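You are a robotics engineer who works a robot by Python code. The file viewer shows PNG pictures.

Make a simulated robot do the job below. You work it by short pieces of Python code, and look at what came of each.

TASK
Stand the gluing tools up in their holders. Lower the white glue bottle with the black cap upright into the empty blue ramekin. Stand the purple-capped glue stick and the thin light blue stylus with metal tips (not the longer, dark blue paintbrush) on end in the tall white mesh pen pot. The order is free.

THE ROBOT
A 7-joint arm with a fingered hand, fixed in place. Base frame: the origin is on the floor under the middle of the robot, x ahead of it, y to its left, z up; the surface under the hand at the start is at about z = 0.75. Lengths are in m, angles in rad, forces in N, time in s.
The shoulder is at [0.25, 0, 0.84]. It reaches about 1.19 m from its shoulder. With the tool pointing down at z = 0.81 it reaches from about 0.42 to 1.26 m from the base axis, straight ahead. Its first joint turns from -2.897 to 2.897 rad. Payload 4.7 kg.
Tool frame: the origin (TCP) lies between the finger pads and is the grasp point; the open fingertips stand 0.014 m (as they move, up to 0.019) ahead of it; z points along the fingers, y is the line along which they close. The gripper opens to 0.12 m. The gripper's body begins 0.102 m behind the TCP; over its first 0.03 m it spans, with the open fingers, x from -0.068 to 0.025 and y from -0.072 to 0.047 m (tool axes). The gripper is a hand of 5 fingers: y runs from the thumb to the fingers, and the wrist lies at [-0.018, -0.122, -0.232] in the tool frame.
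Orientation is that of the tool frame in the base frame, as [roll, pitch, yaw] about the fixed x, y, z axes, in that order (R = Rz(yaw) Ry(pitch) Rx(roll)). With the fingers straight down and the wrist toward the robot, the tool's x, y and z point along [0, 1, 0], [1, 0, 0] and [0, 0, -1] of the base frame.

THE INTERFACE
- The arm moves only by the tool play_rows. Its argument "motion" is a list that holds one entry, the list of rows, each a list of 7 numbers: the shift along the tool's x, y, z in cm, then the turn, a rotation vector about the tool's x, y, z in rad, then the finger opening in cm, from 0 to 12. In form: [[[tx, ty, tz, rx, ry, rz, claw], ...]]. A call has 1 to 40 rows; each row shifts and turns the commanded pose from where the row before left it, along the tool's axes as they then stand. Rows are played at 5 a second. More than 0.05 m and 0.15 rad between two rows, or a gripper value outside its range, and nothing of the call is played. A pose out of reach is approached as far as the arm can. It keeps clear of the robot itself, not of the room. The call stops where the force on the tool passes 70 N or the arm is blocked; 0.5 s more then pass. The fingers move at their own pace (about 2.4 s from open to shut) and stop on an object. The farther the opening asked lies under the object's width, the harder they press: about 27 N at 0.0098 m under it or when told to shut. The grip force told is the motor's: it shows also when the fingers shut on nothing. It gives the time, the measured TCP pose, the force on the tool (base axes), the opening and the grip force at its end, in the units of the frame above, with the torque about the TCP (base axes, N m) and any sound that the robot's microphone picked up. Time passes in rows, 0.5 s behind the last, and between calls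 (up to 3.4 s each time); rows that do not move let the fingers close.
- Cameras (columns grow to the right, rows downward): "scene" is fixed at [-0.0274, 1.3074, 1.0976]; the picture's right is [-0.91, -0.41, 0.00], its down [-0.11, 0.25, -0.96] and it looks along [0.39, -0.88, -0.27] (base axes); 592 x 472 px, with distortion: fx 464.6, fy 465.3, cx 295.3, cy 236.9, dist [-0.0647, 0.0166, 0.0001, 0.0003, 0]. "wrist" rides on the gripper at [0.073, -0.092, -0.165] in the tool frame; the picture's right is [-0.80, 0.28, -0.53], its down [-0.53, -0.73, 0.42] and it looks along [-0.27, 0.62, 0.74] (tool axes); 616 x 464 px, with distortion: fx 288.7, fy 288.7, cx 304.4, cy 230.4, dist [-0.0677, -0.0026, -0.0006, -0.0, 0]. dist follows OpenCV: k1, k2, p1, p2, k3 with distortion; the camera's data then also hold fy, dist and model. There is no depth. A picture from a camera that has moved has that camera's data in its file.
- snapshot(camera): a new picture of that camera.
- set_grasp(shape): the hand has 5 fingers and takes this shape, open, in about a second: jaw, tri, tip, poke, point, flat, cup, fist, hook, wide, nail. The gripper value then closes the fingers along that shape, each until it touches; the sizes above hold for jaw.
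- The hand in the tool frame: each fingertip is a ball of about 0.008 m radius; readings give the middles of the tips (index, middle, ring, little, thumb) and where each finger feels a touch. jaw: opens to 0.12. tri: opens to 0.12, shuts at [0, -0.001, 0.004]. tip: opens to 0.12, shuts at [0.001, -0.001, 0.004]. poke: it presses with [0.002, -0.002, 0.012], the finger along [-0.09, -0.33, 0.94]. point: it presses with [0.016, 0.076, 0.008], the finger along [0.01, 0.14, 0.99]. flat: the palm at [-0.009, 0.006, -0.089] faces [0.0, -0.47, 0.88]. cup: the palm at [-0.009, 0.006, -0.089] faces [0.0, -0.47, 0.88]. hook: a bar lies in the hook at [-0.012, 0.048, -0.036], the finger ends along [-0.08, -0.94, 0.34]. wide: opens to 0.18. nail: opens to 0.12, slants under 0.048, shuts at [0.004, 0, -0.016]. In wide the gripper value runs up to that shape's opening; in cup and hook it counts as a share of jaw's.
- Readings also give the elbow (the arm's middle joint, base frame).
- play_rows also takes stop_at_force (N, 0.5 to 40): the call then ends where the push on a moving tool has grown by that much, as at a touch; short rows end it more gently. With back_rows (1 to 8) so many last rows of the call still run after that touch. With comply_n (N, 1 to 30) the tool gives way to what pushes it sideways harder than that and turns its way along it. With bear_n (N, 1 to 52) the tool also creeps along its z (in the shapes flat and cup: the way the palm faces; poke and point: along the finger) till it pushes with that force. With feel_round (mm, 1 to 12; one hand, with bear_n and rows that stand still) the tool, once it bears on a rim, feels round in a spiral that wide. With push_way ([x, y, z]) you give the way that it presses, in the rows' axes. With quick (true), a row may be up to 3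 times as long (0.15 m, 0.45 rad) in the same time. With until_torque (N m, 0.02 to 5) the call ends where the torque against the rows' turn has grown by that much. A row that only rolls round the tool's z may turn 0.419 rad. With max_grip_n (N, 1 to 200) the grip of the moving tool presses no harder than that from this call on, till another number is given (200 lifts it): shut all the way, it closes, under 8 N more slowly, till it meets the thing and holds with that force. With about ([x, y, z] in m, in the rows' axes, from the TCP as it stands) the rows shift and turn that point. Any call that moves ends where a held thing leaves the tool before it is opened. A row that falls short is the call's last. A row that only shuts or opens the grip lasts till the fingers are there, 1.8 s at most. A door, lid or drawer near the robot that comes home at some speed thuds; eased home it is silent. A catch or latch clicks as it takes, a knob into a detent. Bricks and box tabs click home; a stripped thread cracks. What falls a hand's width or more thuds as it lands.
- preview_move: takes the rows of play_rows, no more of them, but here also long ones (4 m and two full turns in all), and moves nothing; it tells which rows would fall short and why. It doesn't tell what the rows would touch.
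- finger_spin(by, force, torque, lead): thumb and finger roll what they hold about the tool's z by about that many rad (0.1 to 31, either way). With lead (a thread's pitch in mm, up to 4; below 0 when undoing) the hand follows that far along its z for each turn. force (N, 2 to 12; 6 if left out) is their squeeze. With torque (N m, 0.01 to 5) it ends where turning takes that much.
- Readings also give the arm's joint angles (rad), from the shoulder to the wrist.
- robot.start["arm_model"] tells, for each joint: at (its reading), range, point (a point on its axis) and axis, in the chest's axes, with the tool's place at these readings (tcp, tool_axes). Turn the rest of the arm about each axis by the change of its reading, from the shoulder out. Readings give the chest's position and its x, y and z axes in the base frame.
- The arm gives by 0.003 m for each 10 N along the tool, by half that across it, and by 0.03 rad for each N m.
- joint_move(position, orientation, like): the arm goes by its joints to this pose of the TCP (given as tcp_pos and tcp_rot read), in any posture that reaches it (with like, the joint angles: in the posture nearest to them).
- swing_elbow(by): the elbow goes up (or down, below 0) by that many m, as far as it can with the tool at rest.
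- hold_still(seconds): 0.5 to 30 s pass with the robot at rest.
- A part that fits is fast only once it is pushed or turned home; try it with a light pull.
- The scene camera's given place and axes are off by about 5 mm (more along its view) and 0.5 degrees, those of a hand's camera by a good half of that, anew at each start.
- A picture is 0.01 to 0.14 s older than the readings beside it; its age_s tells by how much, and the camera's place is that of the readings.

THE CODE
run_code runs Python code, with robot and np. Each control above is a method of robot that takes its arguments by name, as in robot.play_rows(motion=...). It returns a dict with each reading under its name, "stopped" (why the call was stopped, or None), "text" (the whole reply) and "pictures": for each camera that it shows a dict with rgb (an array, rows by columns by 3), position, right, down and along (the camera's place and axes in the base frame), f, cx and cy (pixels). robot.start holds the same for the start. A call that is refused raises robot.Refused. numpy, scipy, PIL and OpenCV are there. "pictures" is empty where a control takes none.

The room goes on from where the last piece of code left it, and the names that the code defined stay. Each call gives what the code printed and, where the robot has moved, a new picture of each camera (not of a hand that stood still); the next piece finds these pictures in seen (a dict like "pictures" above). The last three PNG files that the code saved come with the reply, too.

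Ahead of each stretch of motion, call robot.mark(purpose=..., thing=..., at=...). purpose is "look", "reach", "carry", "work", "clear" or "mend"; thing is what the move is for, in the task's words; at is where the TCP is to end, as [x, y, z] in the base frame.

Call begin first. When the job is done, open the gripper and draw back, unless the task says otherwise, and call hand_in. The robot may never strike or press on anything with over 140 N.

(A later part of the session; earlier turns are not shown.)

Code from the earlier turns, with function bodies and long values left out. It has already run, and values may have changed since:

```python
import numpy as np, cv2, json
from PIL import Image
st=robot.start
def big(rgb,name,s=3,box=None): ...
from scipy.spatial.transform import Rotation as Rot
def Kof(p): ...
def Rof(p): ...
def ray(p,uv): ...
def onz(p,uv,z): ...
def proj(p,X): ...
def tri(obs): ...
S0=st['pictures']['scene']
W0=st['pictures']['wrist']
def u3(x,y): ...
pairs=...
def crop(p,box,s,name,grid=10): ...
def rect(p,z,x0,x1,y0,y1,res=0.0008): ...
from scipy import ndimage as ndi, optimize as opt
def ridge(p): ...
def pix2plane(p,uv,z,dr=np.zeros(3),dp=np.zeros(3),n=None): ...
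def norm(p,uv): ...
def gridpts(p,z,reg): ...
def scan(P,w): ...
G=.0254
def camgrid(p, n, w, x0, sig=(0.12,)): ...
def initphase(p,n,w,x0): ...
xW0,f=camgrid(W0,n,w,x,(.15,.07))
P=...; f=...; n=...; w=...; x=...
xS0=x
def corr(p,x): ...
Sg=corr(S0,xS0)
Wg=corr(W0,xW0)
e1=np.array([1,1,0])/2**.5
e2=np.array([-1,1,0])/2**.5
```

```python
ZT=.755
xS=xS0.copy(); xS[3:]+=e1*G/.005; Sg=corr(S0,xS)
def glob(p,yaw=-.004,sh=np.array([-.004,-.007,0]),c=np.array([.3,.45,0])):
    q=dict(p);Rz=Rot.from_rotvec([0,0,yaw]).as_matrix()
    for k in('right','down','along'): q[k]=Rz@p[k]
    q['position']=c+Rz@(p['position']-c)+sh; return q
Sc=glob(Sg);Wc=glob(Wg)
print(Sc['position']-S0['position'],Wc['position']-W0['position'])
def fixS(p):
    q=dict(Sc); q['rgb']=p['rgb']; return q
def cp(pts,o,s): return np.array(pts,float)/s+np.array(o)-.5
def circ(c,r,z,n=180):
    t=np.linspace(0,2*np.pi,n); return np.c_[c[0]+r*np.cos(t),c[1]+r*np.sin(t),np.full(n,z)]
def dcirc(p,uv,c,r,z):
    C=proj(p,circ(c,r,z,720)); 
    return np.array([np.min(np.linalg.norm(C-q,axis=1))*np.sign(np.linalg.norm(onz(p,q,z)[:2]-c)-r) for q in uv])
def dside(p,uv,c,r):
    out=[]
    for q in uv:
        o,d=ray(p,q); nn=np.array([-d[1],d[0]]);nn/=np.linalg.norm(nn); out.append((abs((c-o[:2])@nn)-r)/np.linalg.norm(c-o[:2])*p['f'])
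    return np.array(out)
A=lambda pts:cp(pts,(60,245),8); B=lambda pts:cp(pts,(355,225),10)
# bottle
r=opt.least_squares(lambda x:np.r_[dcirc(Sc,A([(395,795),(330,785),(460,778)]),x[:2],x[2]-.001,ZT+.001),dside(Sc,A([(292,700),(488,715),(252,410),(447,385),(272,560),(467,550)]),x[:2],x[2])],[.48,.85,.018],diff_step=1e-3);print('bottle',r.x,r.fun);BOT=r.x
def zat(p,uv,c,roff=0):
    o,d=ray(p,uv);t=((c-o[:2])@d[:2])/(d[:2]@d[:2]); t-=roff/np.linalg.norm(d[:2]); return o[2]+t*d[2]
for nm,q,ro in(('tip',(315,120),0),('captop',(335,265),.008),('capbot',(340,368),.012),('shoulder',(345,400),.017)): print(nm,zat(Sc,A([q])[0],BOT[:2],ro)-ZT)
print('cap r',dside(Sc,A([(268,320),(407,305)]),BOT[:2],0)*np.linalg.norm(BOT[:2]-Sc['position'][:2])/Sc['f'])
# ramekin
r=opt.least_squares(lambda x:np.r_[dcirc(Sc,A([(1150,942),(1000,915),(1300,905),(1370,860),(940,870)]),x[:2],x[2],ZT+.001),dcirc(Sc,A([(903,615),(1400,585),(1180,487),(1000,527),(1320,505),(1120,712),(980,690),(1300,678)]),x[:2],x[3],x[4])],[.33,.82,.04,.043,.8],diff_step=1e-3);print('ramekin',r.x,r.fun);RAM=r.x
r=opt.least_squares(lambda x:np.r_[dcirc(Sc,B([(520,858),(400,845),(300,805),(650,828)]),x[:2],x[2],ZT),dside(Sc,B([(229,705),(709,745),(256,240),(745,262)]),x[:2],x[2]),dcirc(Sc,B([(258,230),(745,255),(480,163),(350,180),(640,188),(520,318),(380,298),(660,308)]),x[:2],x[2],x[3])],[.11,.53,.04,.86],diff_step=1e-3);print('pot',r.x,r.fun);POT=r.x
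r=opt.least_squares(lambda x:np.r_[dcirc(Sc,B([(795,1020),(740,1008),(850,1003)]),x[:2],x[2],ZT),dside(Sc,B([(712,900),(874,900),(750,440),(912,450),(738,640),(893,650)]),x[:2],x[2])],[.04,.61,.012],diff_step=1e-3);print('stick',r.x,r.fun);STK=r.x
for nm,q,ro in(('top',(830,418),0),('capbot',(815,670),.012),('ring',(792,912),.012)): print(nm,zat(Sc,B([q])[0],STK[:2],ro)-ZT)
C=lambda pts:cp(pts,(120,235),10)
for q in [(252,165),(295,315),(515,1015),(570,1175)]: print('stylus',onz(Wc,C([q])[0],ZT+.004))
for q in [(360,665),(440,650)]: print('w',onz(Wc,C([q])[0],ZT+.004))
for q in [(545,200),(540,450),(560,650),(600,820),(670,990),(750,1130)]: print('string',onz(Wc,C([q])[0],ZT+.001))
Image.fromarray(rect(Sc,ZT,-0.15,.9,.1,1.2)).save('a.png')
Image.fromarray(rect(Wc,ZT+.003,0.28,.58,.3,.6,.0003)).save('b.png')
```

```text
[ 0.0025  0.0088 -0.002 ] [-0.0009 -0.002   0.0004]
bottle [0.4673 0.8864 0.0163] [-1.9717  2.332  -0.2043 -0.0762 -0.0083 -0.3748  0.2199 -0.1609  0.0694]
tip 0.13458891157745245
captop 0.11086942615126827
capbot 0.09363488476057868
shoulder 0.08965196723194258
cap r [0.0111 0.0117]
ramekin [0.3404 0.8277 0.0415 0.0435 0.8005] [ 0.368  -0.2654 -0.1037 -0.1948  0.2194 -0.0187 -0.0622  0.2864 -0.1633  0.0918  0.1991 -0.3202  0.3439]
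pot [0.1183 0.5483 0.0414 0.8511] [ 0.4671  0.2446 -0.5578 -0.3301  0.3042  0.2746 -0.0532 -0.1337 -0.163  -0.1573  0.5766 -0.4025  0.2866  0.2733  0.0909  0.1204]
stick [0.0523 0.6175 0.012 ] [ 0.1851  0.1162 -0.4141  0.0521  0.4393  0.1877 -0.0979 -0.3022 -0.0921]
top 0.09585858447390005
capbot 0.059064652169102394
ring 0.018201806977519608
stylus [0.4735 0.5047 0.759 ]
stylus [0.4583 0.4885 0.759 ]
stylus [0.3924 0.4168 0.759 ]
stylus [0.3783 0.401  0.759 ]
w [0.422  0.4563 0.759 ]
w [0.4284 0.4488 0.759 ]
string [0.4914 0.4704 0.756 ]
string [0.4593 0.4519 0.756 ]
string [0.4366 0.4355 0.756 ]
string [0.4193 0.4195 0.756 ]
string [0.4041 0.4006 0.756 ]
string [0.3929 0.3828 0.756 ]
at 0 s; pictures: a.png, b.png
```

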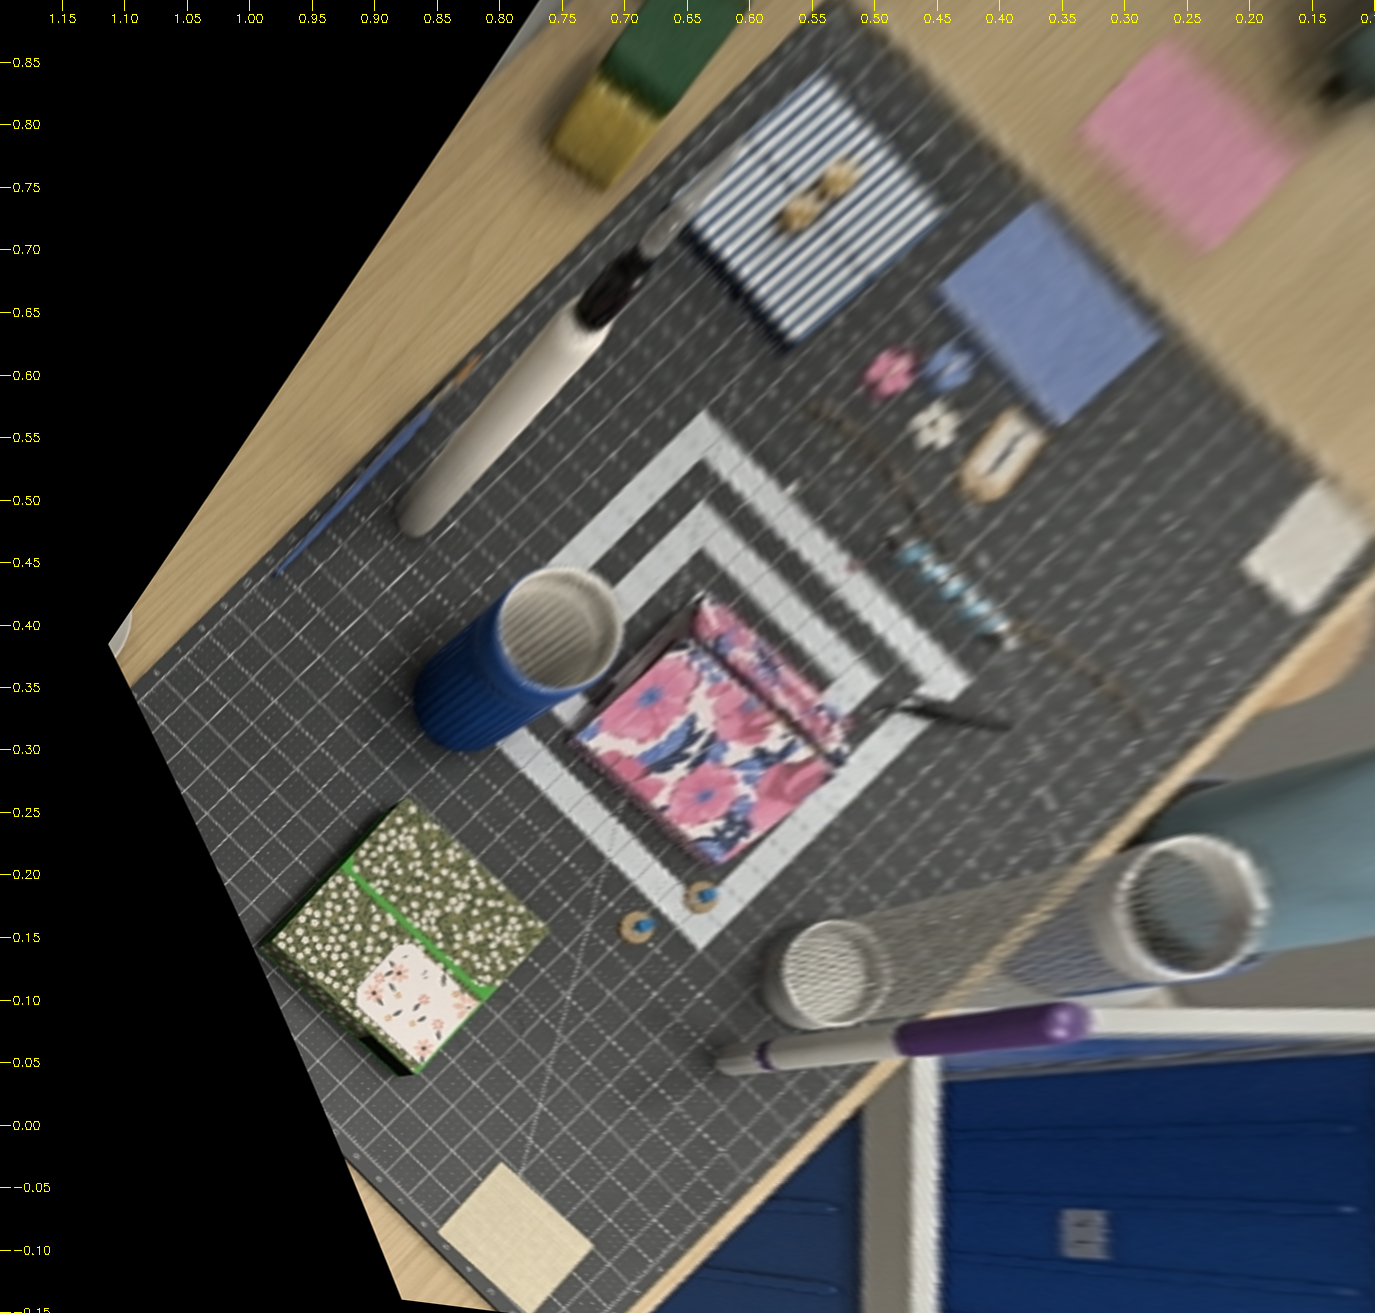

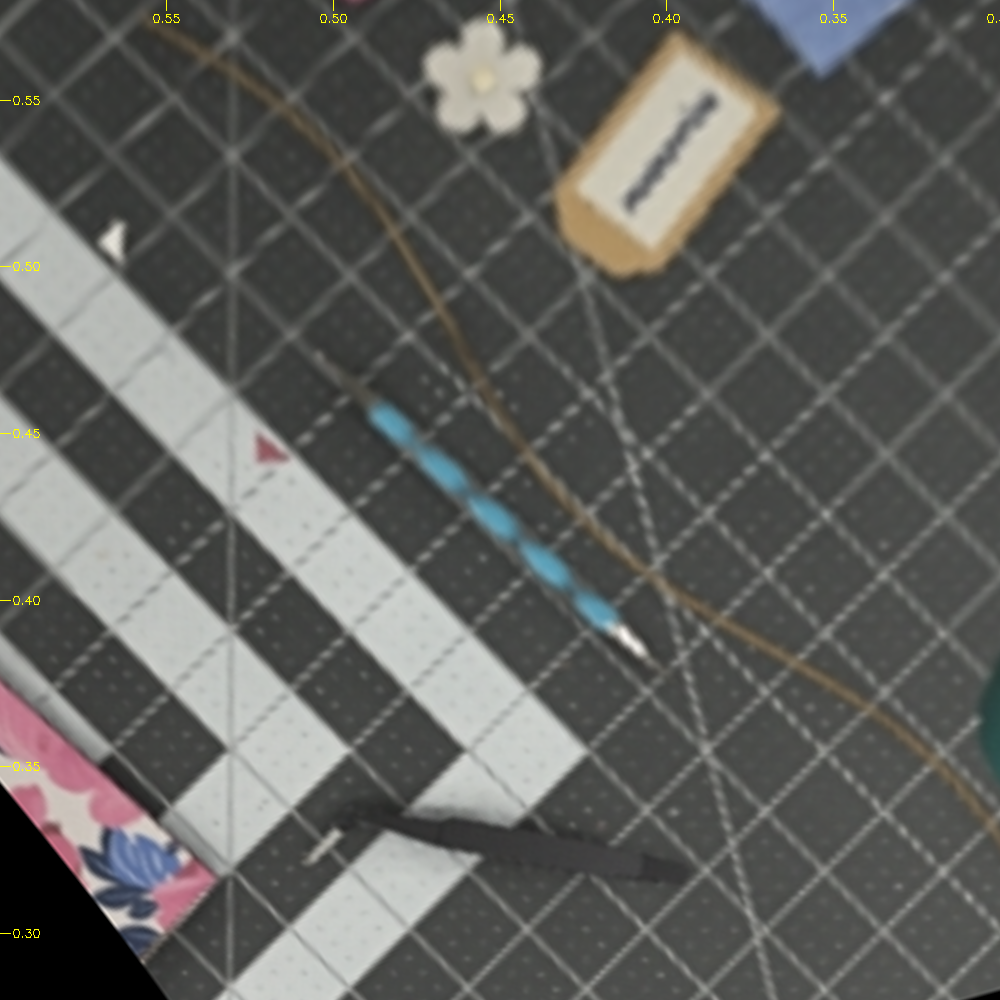

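```python
def fcirc(p,uv,c,r,z):
    return np.array([(np.linalg.norm(onz(p,q,z)[:2]-c)-r) for q in uv])*250
r=opt.least_squares(lambda x:np.r_[fcirc(Sc,A([(395,795),(330,785),(460,778)]),x[:2],x[2]-.001,ZT+.001),dside(Sc,A([(292,700),(488,715),(252,410),(447,385),(272,560),(467,550)]),x[:2],x[2])],[.483,.862,.018]);print('bottle',r.x,r.fun);BOT=r.x
for nm,q,ro in(('tip',(315,120),0),('captop',(335,265),.008),('capbot',(340,368),.012),('shoulder',(345,400),.017)): print(nm,zat(Sc,A([q])[0],BOT[:2],ro)-ZT)
print('lamp shade',tri([(Sc,u3(433,322)),(Wc,u3(1300,125))]))
print('lamp base',tri([(Sc,u3(205,665)),(Wc,u3(878,240))]))
for q in[(100,45),(500,112),(1100,265)]: print('wall',onz(Wc,u3(*q),.752)@e1)
for q in[(200,112),(130,0),(0,110),(140,110)]:
    o,d=ray(Sc,u3(*q)); print(q,[ (e,o+d*(e-o@e1)/(d@e1)) for e in(.95,1.0,1.05,1.14)])
AM=st['arm_model'];CH=np.array([.25,0,.84])
def fk(q):
    T=np.eye(4);pts=[]
    for i in range(7):
        p=np.array(AM['point'][i]);a=np.array(AM['axis'][i]);a=a/np.linalg.norm(a)
        pts.append(T[:3,:3]@p+T[:3,3]+CH)
        R=Rot.from_rotvec(a*(q[i]-AM['at'][i])).as_matrix();M=np.eye(4);M[:3,:3]=R;M[:3,3]=p-R@p;T=T@M
    return T[:3,:3]@np.array(AM['tcp'])+T[:3,3]+CH,T[:3,:3]@np.array(AM['tool_axes']).T,np.array(pts)
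lo,hi=np.array(AM['range']).T
def ik(p,R,q0):
    q0=np.array(q0,float)
    def f(q):
        P,RR,_=fk(q);return np.r_[P-p,Rot.from_matrix(RR@R.T).as_rotvec()*.3,(q-q0)*.002]
    r=opt.least_squares(f,np.clip(q0,lo+1e-3,hi-1e-3),bounds=(lo,hi));return r.x,np.linalg.norm(r.fun[:6])
def Rdown(deg):
    a=np.radians(deg);y=np.array([np.cos(a),np.sin(a),0]);z=np.array([0,0,-1.]);return np.array([np.cross(y,z),y,z]).T
q0=np.array(st['joint angles'])
for nm,p in(('bot',[.483,.862,.825]),('ram',[.34,.828,.83]),('stk',[.052,.6175,.845]),('pot',[.118,.548,.845]),('sty',[.426,.453,.765])):
    for deg in((0,45,75,107,137) if nm!='sty' else(-42.6,137.4)):
        q,e=ik(np.array(p),Rdown(deg),q0);print(nm,deg,q,round(e,4),fk(q)[2][[3,5]].round(3).tolist())
```

```text
bottle [0.4855 0.8701 0.0168] [-0.0525 -0.3906  0.286   0.1689 -0.124  -0.1297  0.1042  0.0842 -0.0462]
tip 0.12690468850593128
captop 0.10219444057483995
capbot 0.08425129659913566
shoulder 0.08004214979131208
lamp shade (array([0.8645, 0.3274, 1.0828]), [np.float64(0.0010575974448721974), np.float64(0.001057597444872393)])
lamp base (array([1.0248, 0.4832, 0.7906]), [np.float64(0.0009037956464789845), np.float64(0.0009037956464790064)])
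wall 1.170379563878783
wall 1.1718257856750738
wall 1.1707504707684822
(200, 112) [(0.95, array([0.3413, 1.0022, 1.1534])), (1.0, array([0.838 , 0.5762, 1.2319])), (1.05, array([1.3347, 0.1502, 1.3103])), (1.14, array([ 2.2287, -0.6165,  1.4514]))]
(130, 0) [(0.95, array([0.2406, 1.103 , 1.1576])), (1.0, array([0.6006, 0.8136, 1.2417])), (1.05, array([0.9606, 0.5243, 1.3259])), (1.14, array([1.6086, 0.0036, 1.4772]))]
(0, 110) [(0.95, array([0.14  , 1.2035, 1.1191])), (1.0, array([0.3637, 1.0505, 1.151 ])), (1.05, array([0.5874, 0.8975, 1.1828])), (1.14, array([0.99  , 0.6222, 1.2402]))]
(140, 110) [(0.95, array([0.2367, 1.1068, 1.1359])), (1.0, array([0.5915, 0.8227, 1.1904])), (1.05, array([0.9463, 0.5386, 1.245 ])), (1.14, array([1.585 , 0.0272, 1.3432]))]
bot 0 [-1.4406  0.9248  0.0309  0.795  -0.6581  1.3491  1.5765] 0.0001 [[0.304, 0.415, 1.093], [0.361, 0.844, 1.057]]
bot 45 [-1.3653  0.6718  0.1462  1.1051 -0.52    0.7257  0.8867] 0.0 [[0.323, 0.351, 1.167], [0.409, 0.763, 1.057]]
bot 75 [-1.2835  0.6218  0.2134  1.097   0.0285  0.5643 -0.0444] 0.0001 [[0.349, 0.337, 1.17], [0.468, 0.739, 1.057]]
bot 107 [-1.2068  0.784   0.0271  1.0727 -2.5994 -0.7981  2.188 ] 0.0001 [[0.385, 0.353, 1.15], [0.536, 0.75, 1.057]]
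bot 137 [-1.1709  0.9828 -0.0359  0.782  -2.4995 -1.2345  1.7583] 0.0002 [[0.416, 0.392, 1.083], [0.585, 0.791, 1.057]]
ram 0 [-1.6108  0.7673  0.105   0.976  -0.66    1.374   1.7714] 0.0 [[0.235, 0.383, 1.14], [0.218, 0.81, 1.062]]
ram 45 [-1.5488  0.5265  0.2106  1.261  -0.6506  0.7573  1.1578] 0.0 [[0.257, 0.318, 1.203], [0.266, 0.729, 1.062]]
ram 75 [-1.4642  0.4736  0.2354  1.3176 -0.2017  0.4836  0.3035] 0.0001 [[0.282, 0.3, 1.214], [0.325, 0.705, 1.062]]
ram 107 [-1.374   0.4016  0.4992  1.0485  0.4805  0.6641 -0.7952] 0.0001 [[0.311, 0.307, 1.183], [0.393, 0.716, 1.062]]
ram 137 [-1.323   0.7138  0.0589  1.1451 -2.4616 -0.9952  1.7591] 0.0001 [[0.338, 0.349, 1.169], [0.442, 0.757, 1.062]]
stk 0 [-2.0615  0.3899  0.2623  1.3845 -0.5629  1.4652  2.2267] 0.0 [[0.121, 0.242, 1.234], [-0.07, 0.6, 1.077]]
stk 45 [-2.054   0.1619  0.3548  1.616  -0.7801  0.9557  1.7175] 0.0 [[0.158, 0.174, 1.272], [-0.022, 0.518, 1.077]]
stk 75 [-1.9765  0.0709  0.3601  1.7415 -0.7613  0.5704  1.2379] 0.0 [[0.188, 0.145, 1.287], [0.038, 0.495, 1.077]]
stk 107 [-1.8506 -0.019   0.4856  1.6939  0.03    0.3357 -0.0418] 0.0001 [[0.21, 0.137, 1.282], [0.105, 0.506, 1.077]]
stk 137 [-1.7452 -0.2116  0.9697  1.2607  0.6156  0.6779 -1.0454] 0.0001 [[0.224, 0.145, 1.226], [0.154, 0.547, 1.077]]
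pot 0 [-2.0182  0.1715  0.3461  1.6138 -0.5873  1.3653  2.2467] 0.0 [[0.164, 0.18, 1.271], [-0.004, 0.53, 1.077]]
pot 45 [-2.001  -0.0442  0.418   1.8202 -0.8199  0.8814  1.7342] 0.0 [[0.201, 0.107, 1.295], [0.044, 0.449, 1.077]]
pot 75 [-1.9026 -0.1157  0.3936  1.9428 -0.7891  0.4941  1.2198] 0.0 [[0.224, 0.075, 1.305], [0.104, 0.425, 1.077]]
pot 107 [-1.7506 -0.3427  0.7629  1.721   0.1971  0.3647 -0.2779] 0.0002 [[0.24, 0.055, 1.275], [0.171, 0.436, 1.077]]
pot 137 [-1.6343 -0.4649  1.1077  1.3795  0.6639  0.7348 -1.1721] 0.0001 [[0.245, 0.071, 1.228], [0.22, 0.478, 1.077]]
sty -42.6 [-1.4305  0.0889  0.4715  1.7779 -0.548   1.257   2.4687] 0.0 [[0.276, 0.185, 1.267], [0.324, 0.523, 0.997]]
sty 137.4 [-0.9432  0.0923  0.298   2.0247 -2.246  -0.8722  1.0388] 0.0001 [[0.341, 0.125, 1.292], [0.528, 0.383, 0.997]]
at 0 s; pictures: none, as the robot has not moved
```

```python
from scipy.spatial.transform import Slerp
LOG=[];CUR={'p':np.array(st['tcp_pos']),'R':Rot.from_euler('xyz',st['tcp_rot']).as_matrix(),'w':12.0}
def RR(r): return Rot.from_euler('xyz',r['tcp_rot']).as_matrix()
def show(r,tips=False):
    LOG.append(r)
    print('t',r['clock'],'stopped',r['stopped'],'pos',r['tcp_pos'],'rot',r['tcp_rot'],'F',r['contact_force'],'w',r['width'],'grip',r['grip_force'],'q',r['joint angles'])
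    print('  err mm',(np.array(r['tcp_pos'])-CUR['p'])*1000,'deg',np.degrees(Rot.from_matrix(RR(r)@CUR['R'].T).as_rotvec()))
    for l in r['text'].split('\n'):
        if not l.startswith(('clock','tcp_','contact_force','width','grip_force','joint','elbow','chest','shape','torque')) and (tips or not l.startswith('fingertips')): print('  ',l)
def path(wps,v=.04,om=.12,blend=.04,acc=.012,start=None):
    # wps: list of (p,R,w); corners are rounded, speed eases in and out
    s0=start or (CUR['p'],CUR['R'],CUR['w'])
    W=[s0]
    for p,R,w in wps: W.append((np.array(p if p is not None else W[-1][0],float),R if R is not None else W[-1][1],w if w is not None else W[-1][2]))
    L=[max(np.linalg.norm(b[0]-a[0]),Rot.from_matrix(b[1]@a[1].T).magnitude()*v/om,1e-4) for a,b in zip(W,W[1:])]
    S=np.r_[0,np.cumsum(L)];ds=min(.0005,S[-1]/50);s=np.linspace(0,S[-1],int(S[-1]/ds)+2)
    P=np.array([np.interp(s,S,[a[0][i] for a in W]) for i in range(3)]).T
    Q=Slerp(S,Rot.from_matrix([a[1] for a in W]))(s).as_quat()
    for i in range(1,len(Q)):
        if Q[i]@Q[i-1]<0: Q[i]*=-1
    Wd=np.interp(s,S,[a[2] for a in W]);X=np.c_[P,Q,Wd]
    if len(W)>2:
        k=int(min(blend,min(L[0],L[-1])*.95)/(s[1]-s[0]))
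        if k>1:
            Xp=np.r_[2*X[0]-X[k:0:-1],X,2*X[-1]-X[-2:-k-2:-1]];ker=np.bartlett(2*k+1);ker/=ker.sum()
            X=np.array([np.convolve(Xp[:,i],ker,'valid') for i in range(8)]).T
    vv=np.minimum(v,np.sqrt(2*acc*np.minimum(s,S[-1]-s))+1e-4);vm=(vv[1:]+vv[:-1])/2
    t=np.r_[0,np.cumsum(np.diff(s)/vm)];n=max(1,int(np.ceil(t[-1])));tt=np.linspace(0,t[-1],n+1)[1:]
    Y=np.array([np.interp(tt,t,X[:,i]) for i in range(8)]).T
    return [(y[:3],Rot.from_quat(y[3:7]).as_matrix(),float(np.clip(y[7],0,12))) for y in Y]
def torows(ps):
    p,R=CUR['p'],CUR['R'];rows=[]
    for P,Rn,w in ps:
        rows.append([*map(float,R.T@(P-p)*100),*map(float,Rot.from_matrix(R.T@Rn).as_rotvec()),round(w,3)]);p,R=P,Rn
    return rows
def play(ps,tips=False,**kw):
    r=robot.play_rows(motion=[torows(ps)],**kw)
    CUR['p'],CUR['R'],CUR['w']=ps[-1]
    show(r,tips)
    if r['stopped']: CUR['p']=np.array(r['tcp_pos']);CUR['R']=RR(r)
    return r
def prev(ps): print(len(ps),robot.preview_move(motion=[torows(ps)])['text'])
Rb=Rdown(55)
tgt=np.array([BOT[0],BOT[1],.925])+Rb[:,0]*.003
robot.mark(purpose='reach',thing='white glue bottle',at=[float(tgt[0]),float(tgt[1]),.822])
show(robot.set_grasp(shape='tri'),True)
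ps=path([([tgt[0]-.012,tgt[1]-.07,.97],Rdown(50),7.5),(tgt,Rb,7.0)],blend=.07)
prev(ps)
r=play(ps,True)
```

```text
t 0.9 stopped None pos [0.4076, 0.375, 1.0038] rot [-3.139, 0.001, 1.569] F [0.1, -0.3, 0.0] w 0.1184 grip 0.0 q [-1.471, -0.356, 0.257, 1.951, -0.674, 1.288, 1.667]
  err mm [ 0.2 -0.2  0.1] deg [0. 0. 0.]
   fingertips: [[0.0101, 0.0683, 0.004], [-0.0107, 0.068, 0.0055], [-0.0301, -0.0096, -0.0638], [-0.0425, -0.011, -0.0667], [0.0, -0.0693, 0.0027]]
17 every row is in reach
fingertips at the last pose, as now bent (base frame): [[0.513, 0.935, 0.922], [0.531, 0.923, 0.921], [0.502, 0.849, 0.99], [0.512, 0.84, 0.992], [0.443, 0.817, 0.924]]
t 4.8 stopped None pos [0.4829, 0.8746, 0.9258] rot [-3.14, -0.002, 2.532] F [1.0, 0.8, 0.9] w 0.0703 grip 0.1 q [-1.344, 0.66, 0.108, 0.946, -0.307, 0.841, 0.52]
  err mm [-0.1094  2.748   0.8   ] deg [-0.0091  0.1462  0.073 ]
   fingertips: [[0.0111, 0.0438, 0.0043], [-0.0118, 0.043, 0.0039], [-0.0293, -0.0077, -0.0658], [-0.0425, -0.0105, -0.0726], [-0.0002, -0.0442, 0.0046]]
at 5 s; pictures: scene, wrist
```

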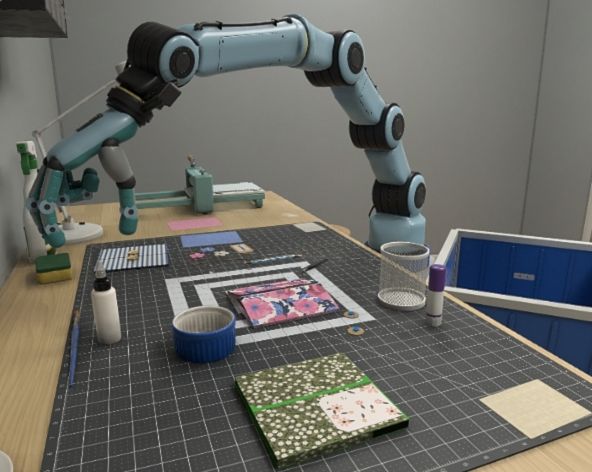

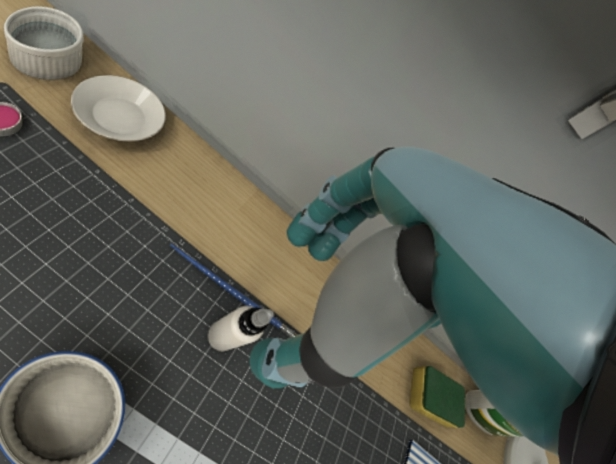

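```python
W1=seen['wrist'];S1=fixS(seen['scene'])
print({k:v for k,v in W1.items() if k!='rgb'})
def unglob(p,yaw=-.004,sh=np.array([-.004,-.007,0]),c=np.array([.3,.45,0])):
    q=dict(p);Rz=Rot.from_rotvec([0,0,-yaw]).as_matrix()
    for k in('right','down','along'): q[k]=Rz@p[k]
    q['position']=c+Rz@(p['position']-sh-c); return q
def regW(p,rad=.25,c=None):
    q=unglob(p); c=q['position'] if c is None else c
    inmat=lambda P:(P@e1<.97)&(P@e1>.42)&(P@e2>-.22)&(P@e2<.62)
    n,w,P=gridpts(q,ZT,lambda P:(np.hypot(P[:,0]-c[0],P[:,1]-c[1])<rad)&inmat(P))
    x=initphase(q,n,w,np.zeros(6));x,f=camgrid(q,n,w,x,(.2,.1,.06))
    o=glob(corr(q,x));print('n',len(w),'score',f,'dpos mm',(o['position']-p['position'])*1000,'drot mrad',x[:3]*10);return o
W1c=regW(W1)
def over(p,box,s,name,curves,pts=()):
    a=crop(p,box,s,name)
    f=lambda X:((proj(p,X)-box[:2]+.5)*s*16).astype('i4')
    for Cv in curves: cv2.polylines(a,[f(Cv)],False,(255,0,0),1,cv2.LINE_AA,4)
    for X in pts: cv2.circle(a,tuple(int(t) for t in f(X)[0]),3*16,(0,255,0),-1,cv2.LINE_AA,4)
    Image.fromarray(a).save(name)
def botc(c,z0=ZT): return [circ(c,.0168,z0+.002),circ(c,.0168,z0+.078),circ(c,.0115,z0+.086),circ(c,.0115,z0+.1),circ(c,.002,z0+.127)]
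over(W1c,(190,285,310,385),9,'a.png',botc(BOT))
over(W1c,(0,335,150,464),7,'b.png',[circ(RAM,RAM[3],RAM[4])])
r=LOG[-1];tips=np.array(r['fingertips'])@RR(r).T+r['tcp_pos']
over(S1,(20,120,160,290),6,'c.png',[],tips)
```

```text
{'position': array([0.3697, 0.8417, 1.0909]), 'right': array([ 0.8187, -0.2311,  0.5257]), 'down': array([ 0.0163, -0.9057, -0.4235]), 'along': array([ 0.574 ,  0.3553, -0.7377]), 'f': 288.7, 'cx': 304.4, 'cy': 230.4, 'fy': 288.7, 'dist': array([-0.0677, -0.0026, -0.0006, -0.    ,  0.    ]), 'model': 'radial', 'age_s': 0.031}
n 40471 score -0.4227838176392445 dpos mm [5.7175 1.1199 0.5669] drot mrad [-2.7078 -1.1586 -1.1551]
at 5 s; pictures: a.png, b.png, c.png
```

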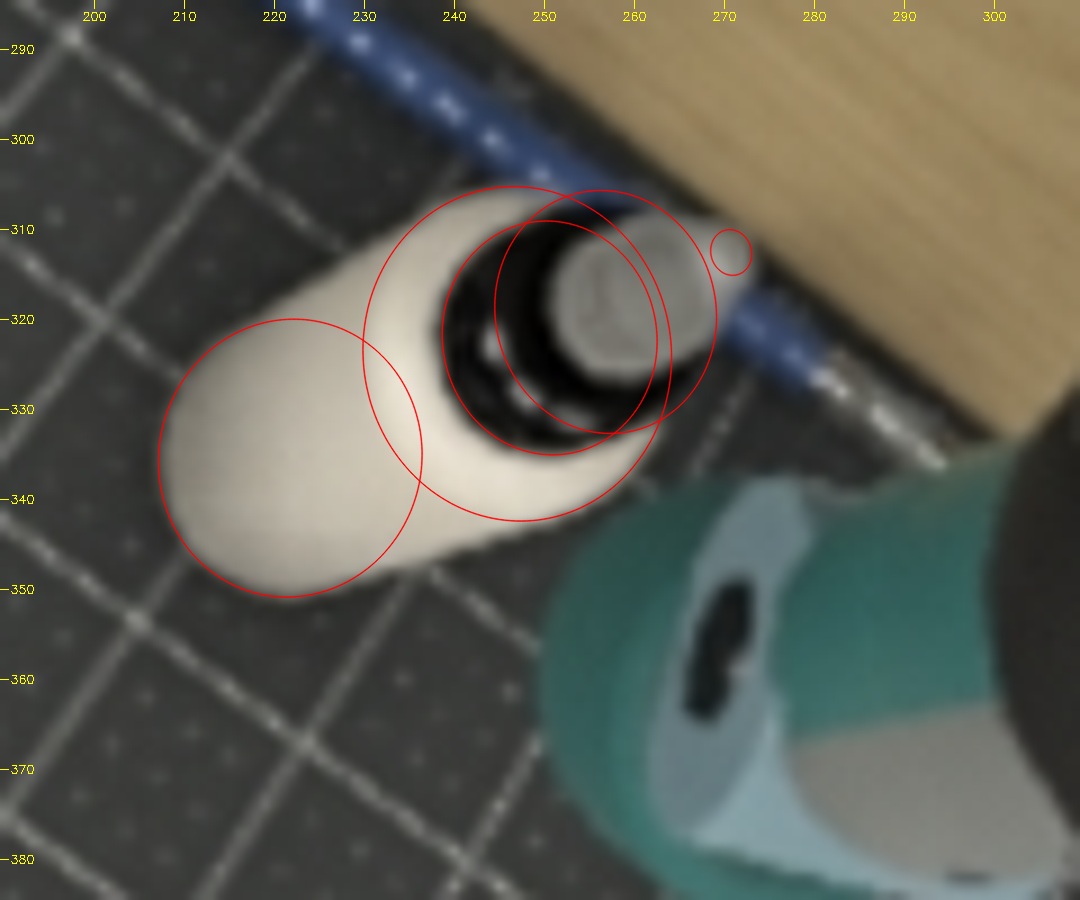

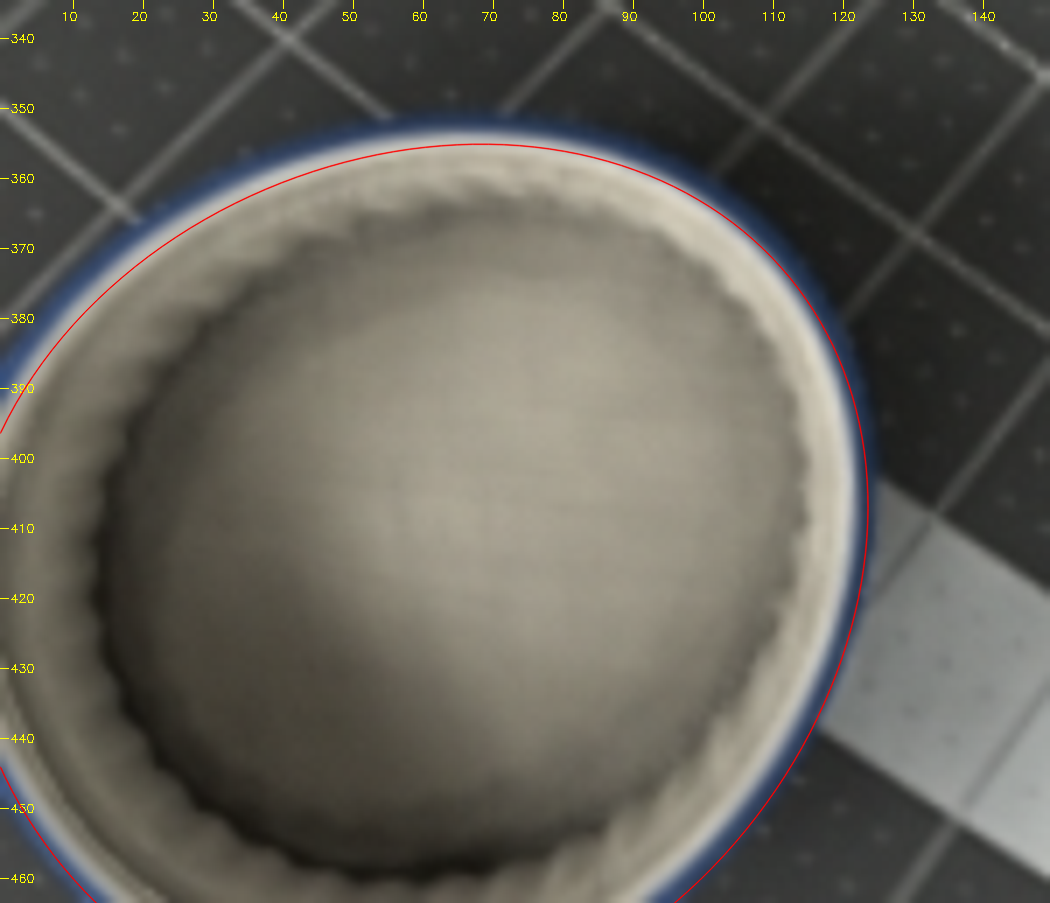

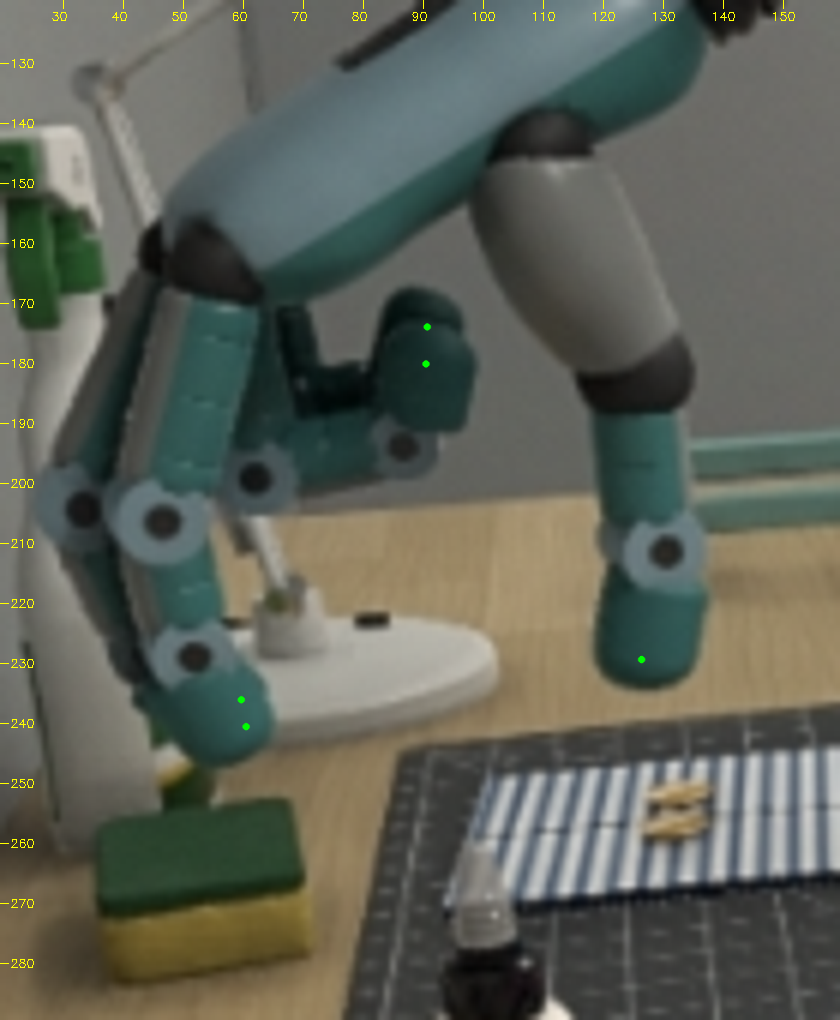

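```python
R0=RR(st);pc_t=R0.T@(W0['position']-st['tcp_pos']);Rc_t=R0.T@Rof(W0)
def tcpfrom(p):
    R=Rof(p)@Rc_t.T;return p['position']-R@pc_t,R
print(pc_t,tcpfrom(W1)[0],CUR['p'])
VIEWS=[(W0,Wc),(W1,W1c)]
c0=np.array([.3,.6,ZT])
def M2B(X,x): return c0+(np.array(X)-c0)@Rot.from_rotvec([0,0,x[3]]).as_matrix().T+x[:3]
def calres(x):
    out=[];Rz=Rot.from_rotvec([0,0,x[3]]).as_matrix()
    for N,M in VIEWS:
        RN=Rof(N);out+=list((N['position']+RN@x[4:7]-M2B(M['position'],x))/.0008)
        out+=list(Rot.from_matrix(RN@Rot.from_rotvec(x[7:10]).as_matrix()@(Rz@Rof(M)).T).as_rotvec()/.002)
    out+=list(x[4:7]/.003)+list(x[7:10]/.005)
    out+=list((S0['position']-M2B(Sc['position'],x))/.007)+[Rot.from_matrix(Rof(S0)@(Rz@Rof(Sc)).T).as_rotvec()[2]/.009]
    return np.array(out)
def calib():
    global XC
    r=opt.least_squares(calres,np.zeros(10));XC=r.x
    print('mat',XC[:4]*1000,'handeye',XC[4:]*1000);print('sd',np.sqrt(np.diag(np.linalg.inv(r.jac.T@r.jac)))*1000);print(r.fun.round(1))
calib()
def toB(p):
    q=dict(p);Rz=Rot.from_rotvec([0,0,XC[3]]).as_matrix()
    for k in('right','down','along'): q[k]=Rz@p[k]
    q['position']=M2B(p['position'],XC);return q
def fixW(p):
    q=dict(p);RN=Rof(p);q['position']=p['position']+RN@XC[4:7];q['right'],q['down'],q['along']=(RN@Rot.from_rotvec(XC[7:10]).as_matrix()).T;return q
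print('bottle',M2B([*BOT[:2],ZT],XC),'ram',M2B([*RAM[:2],ZT],XC))
P,R=tcpfrom(W1);tips=np.array(LOG[-1]['fingertips'])@R.T+P
over(toB(S1),(20,180,160,290),8,'c.png',[],tips)
over(fixW(W1),(230,190,380,400),5,'a.png',[],tips)
over(toB(Sc),(240,100,350,170),10,'b.png',[],np.array(st['fingertips'])@R0.T+st['tcp_pos'])
```

```text
[ 0.0752 -0.0906 -0.165 ] [0.4831 0.8721 0.9257] [0.483  0.8719 0.925 ]
mat [ 0.5184 -3.968  -0.0846  4.1035] handeye [ 4.8626  2.4188  1.5684  0.1049  0.1428 -3.7912]
sd [1.2068 1.531  2.7983 3.6556 1.8471 1.9517 2.184  2.243  1.974  2.8434]
[ 0.4  0.3  0.1  0.2  0.3 -0.1 -0.4 -0.3 -0.1  0.3 -0.2 -0.1  1.6  0.8  0.5  0.   0.  -0.8 -0.  -0.5  0.3 -0.8]
bottle [0.4849 0.8669 0.7549] ram [0.34   0.8239 0.7549]
at 5 s; pictures: c.png, a.png, b.png
```

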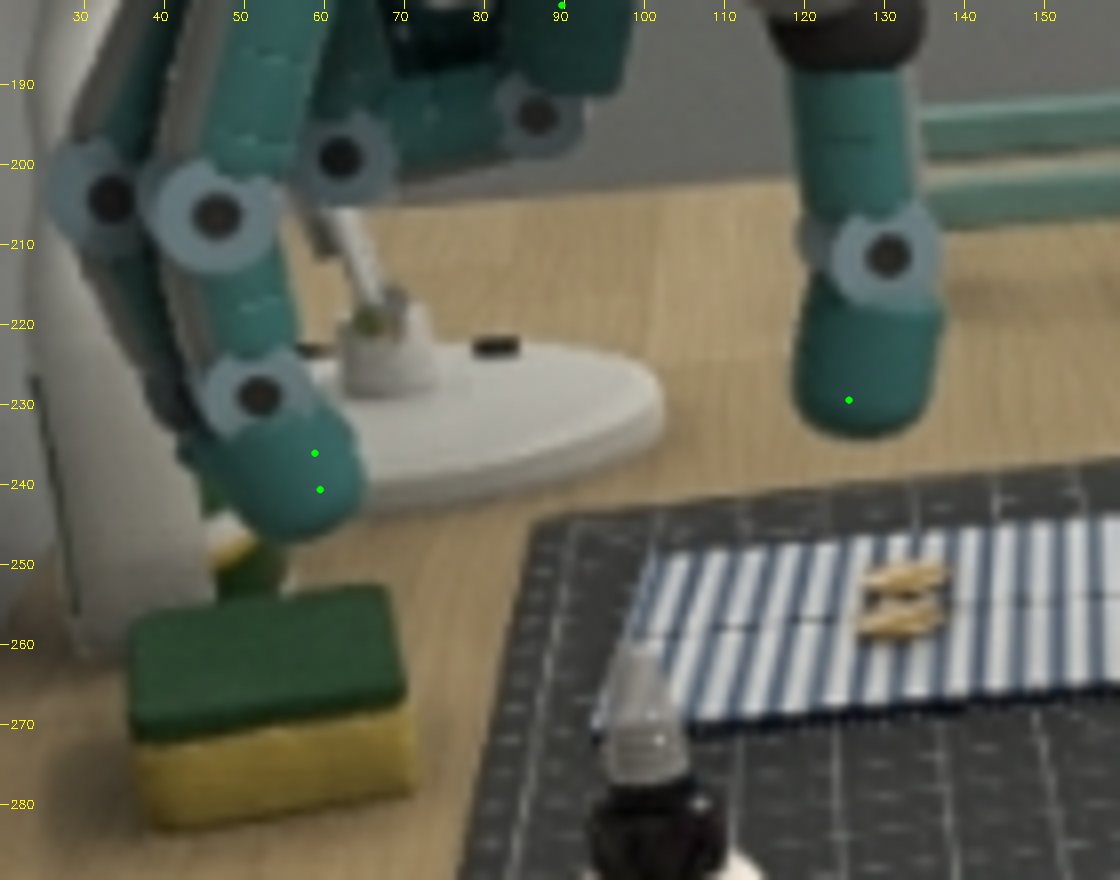

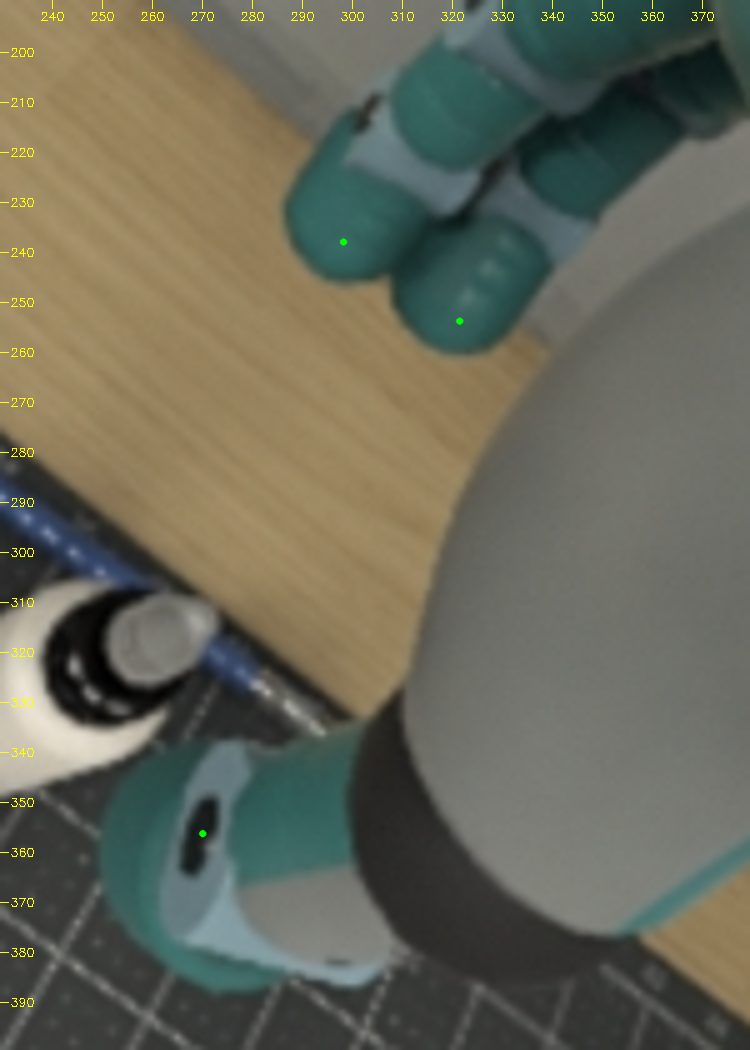

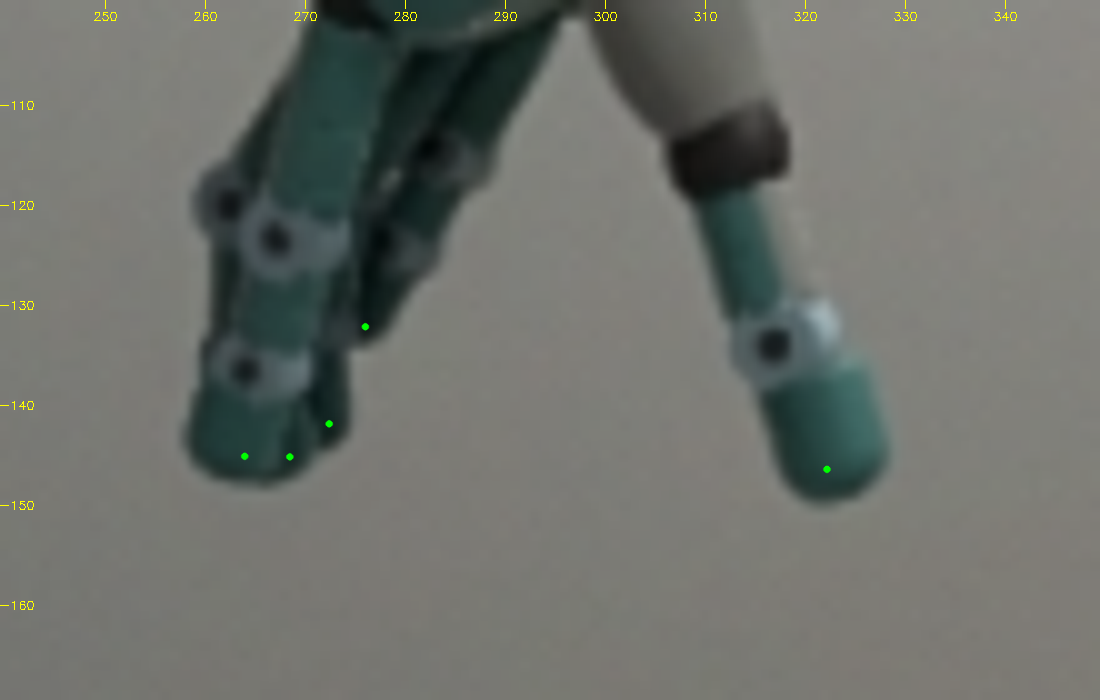

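```python
bot=M2B([*BOT[:2],ZT],XC);ram=M2B([RAM[0]-.0005,RAM[1]+.001,ZT],XC)
g=bot+[0,0,.069]+Rb[:,0]*.0004-Rb[:,1]*.001
robot.mark(purpose='reach',thing='white glue bottle',at=g.tolist())
r=play(path([(g+[0,0,.05],Rb,6.2),(g,Rb,5.0)],v=.025,acc=.008))
r=play([(g,Rb,0.0)]*2,True,max_grip_n=10)
```

```text
t 7.0 stopped None pos [0.4851, 0.8675, 0.825] rot [-3.141, -0.002, 2.532] F [-0.4, 0.8, -0.5] w 0.0512 grip 0.1 q [-1.339, 0.635, 0.218, 1.065, -0.377, 0.648, 0.614]
  err mm [1.1261 1.1676 1.0846] deg [0.0378 0.1134 0.0729]
t 9.3 stopped None pos [0.4851, 0.8675, 0.8255] rot [-3.141, -0.002, 2.532] F [0.2, 0.0, 1.4] w 0.0226 grip 7.6 q [-1.339, 0.635, 0.218, 1.065, -0.377, 0.648, 0.614]
  err mm [1.1261 1.1676 1.5846] deg [0.0378 0.1134 0.0729]
   mean force: [0.05, 0.1, 0.07]
   fingertips: [[0.0113, 0.0175, 0.0051], [-0.0101, 0.0177, 0.0041], [-0.0293, -0.008, -0.0722], [-0.0426, -0.0088, -0.0787], [0.0, -0.0226, 0.0039]]
   touch: [[0.0077, 0.0123, 0.0051], [-0.0088, 0.0122, 0.0056], -, -, [0.0008, -0.0157, 0.0039]]
at 9 s; pictures: scene, wrist
```

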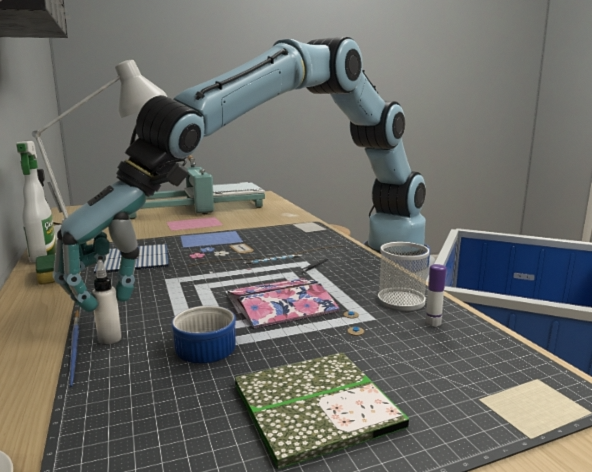

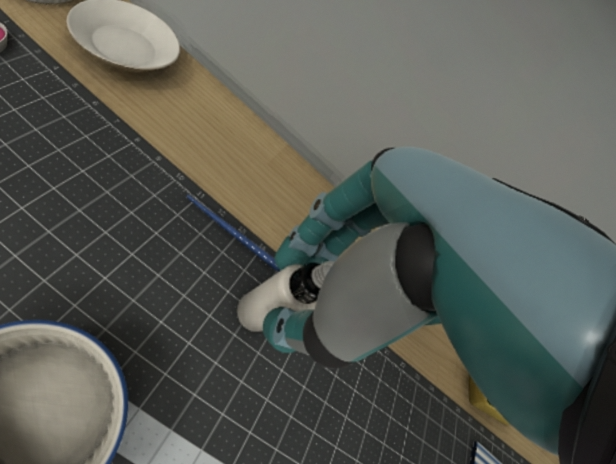

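```python
W2=seen['wrist'];S2=fixS(seen['scene']);W2c=regW(W2);VIEWS.append((W2,W2c));calib()
over(W2c,(220,240,350,360),8,'a.png',botc(BOT))
over(S2,(50,240,160,360),8,'b.png',botc(BOT))
print(tcpfrom(W2)[0])
```

```text
n 56872 score -0.404538999931901 dpos mm [ 5.1211  1.6946 -0.1318] drot mrad [-2.0154 -1.2991 -0.3841]
mat [ 0.8935 -4.1271  0.0761  3.9046] handeye [ 5.043   2.2483  1.8432  0.1643  0.0389 -3.8324]
sd [1.0835 1.4459 2.7848 3.627  1.7982 1.9019 2.1536 2.1344 1.8401 2.7771]
[ 0.4  0.4 -0.1  0.2  0.3  0.  -0.5  0.2 -0.4  0.3 -0.1  0.1  0.2 -0.5  0.5 -0.  -0.1 -0.3  1.7  0.7  0.6  0.   0.  -0.8 -0.1 -0.5  0.3 -0.8]
[0.4854 0.8648 0.826 ]
at 9 s; pictures: a.png, b.png
```

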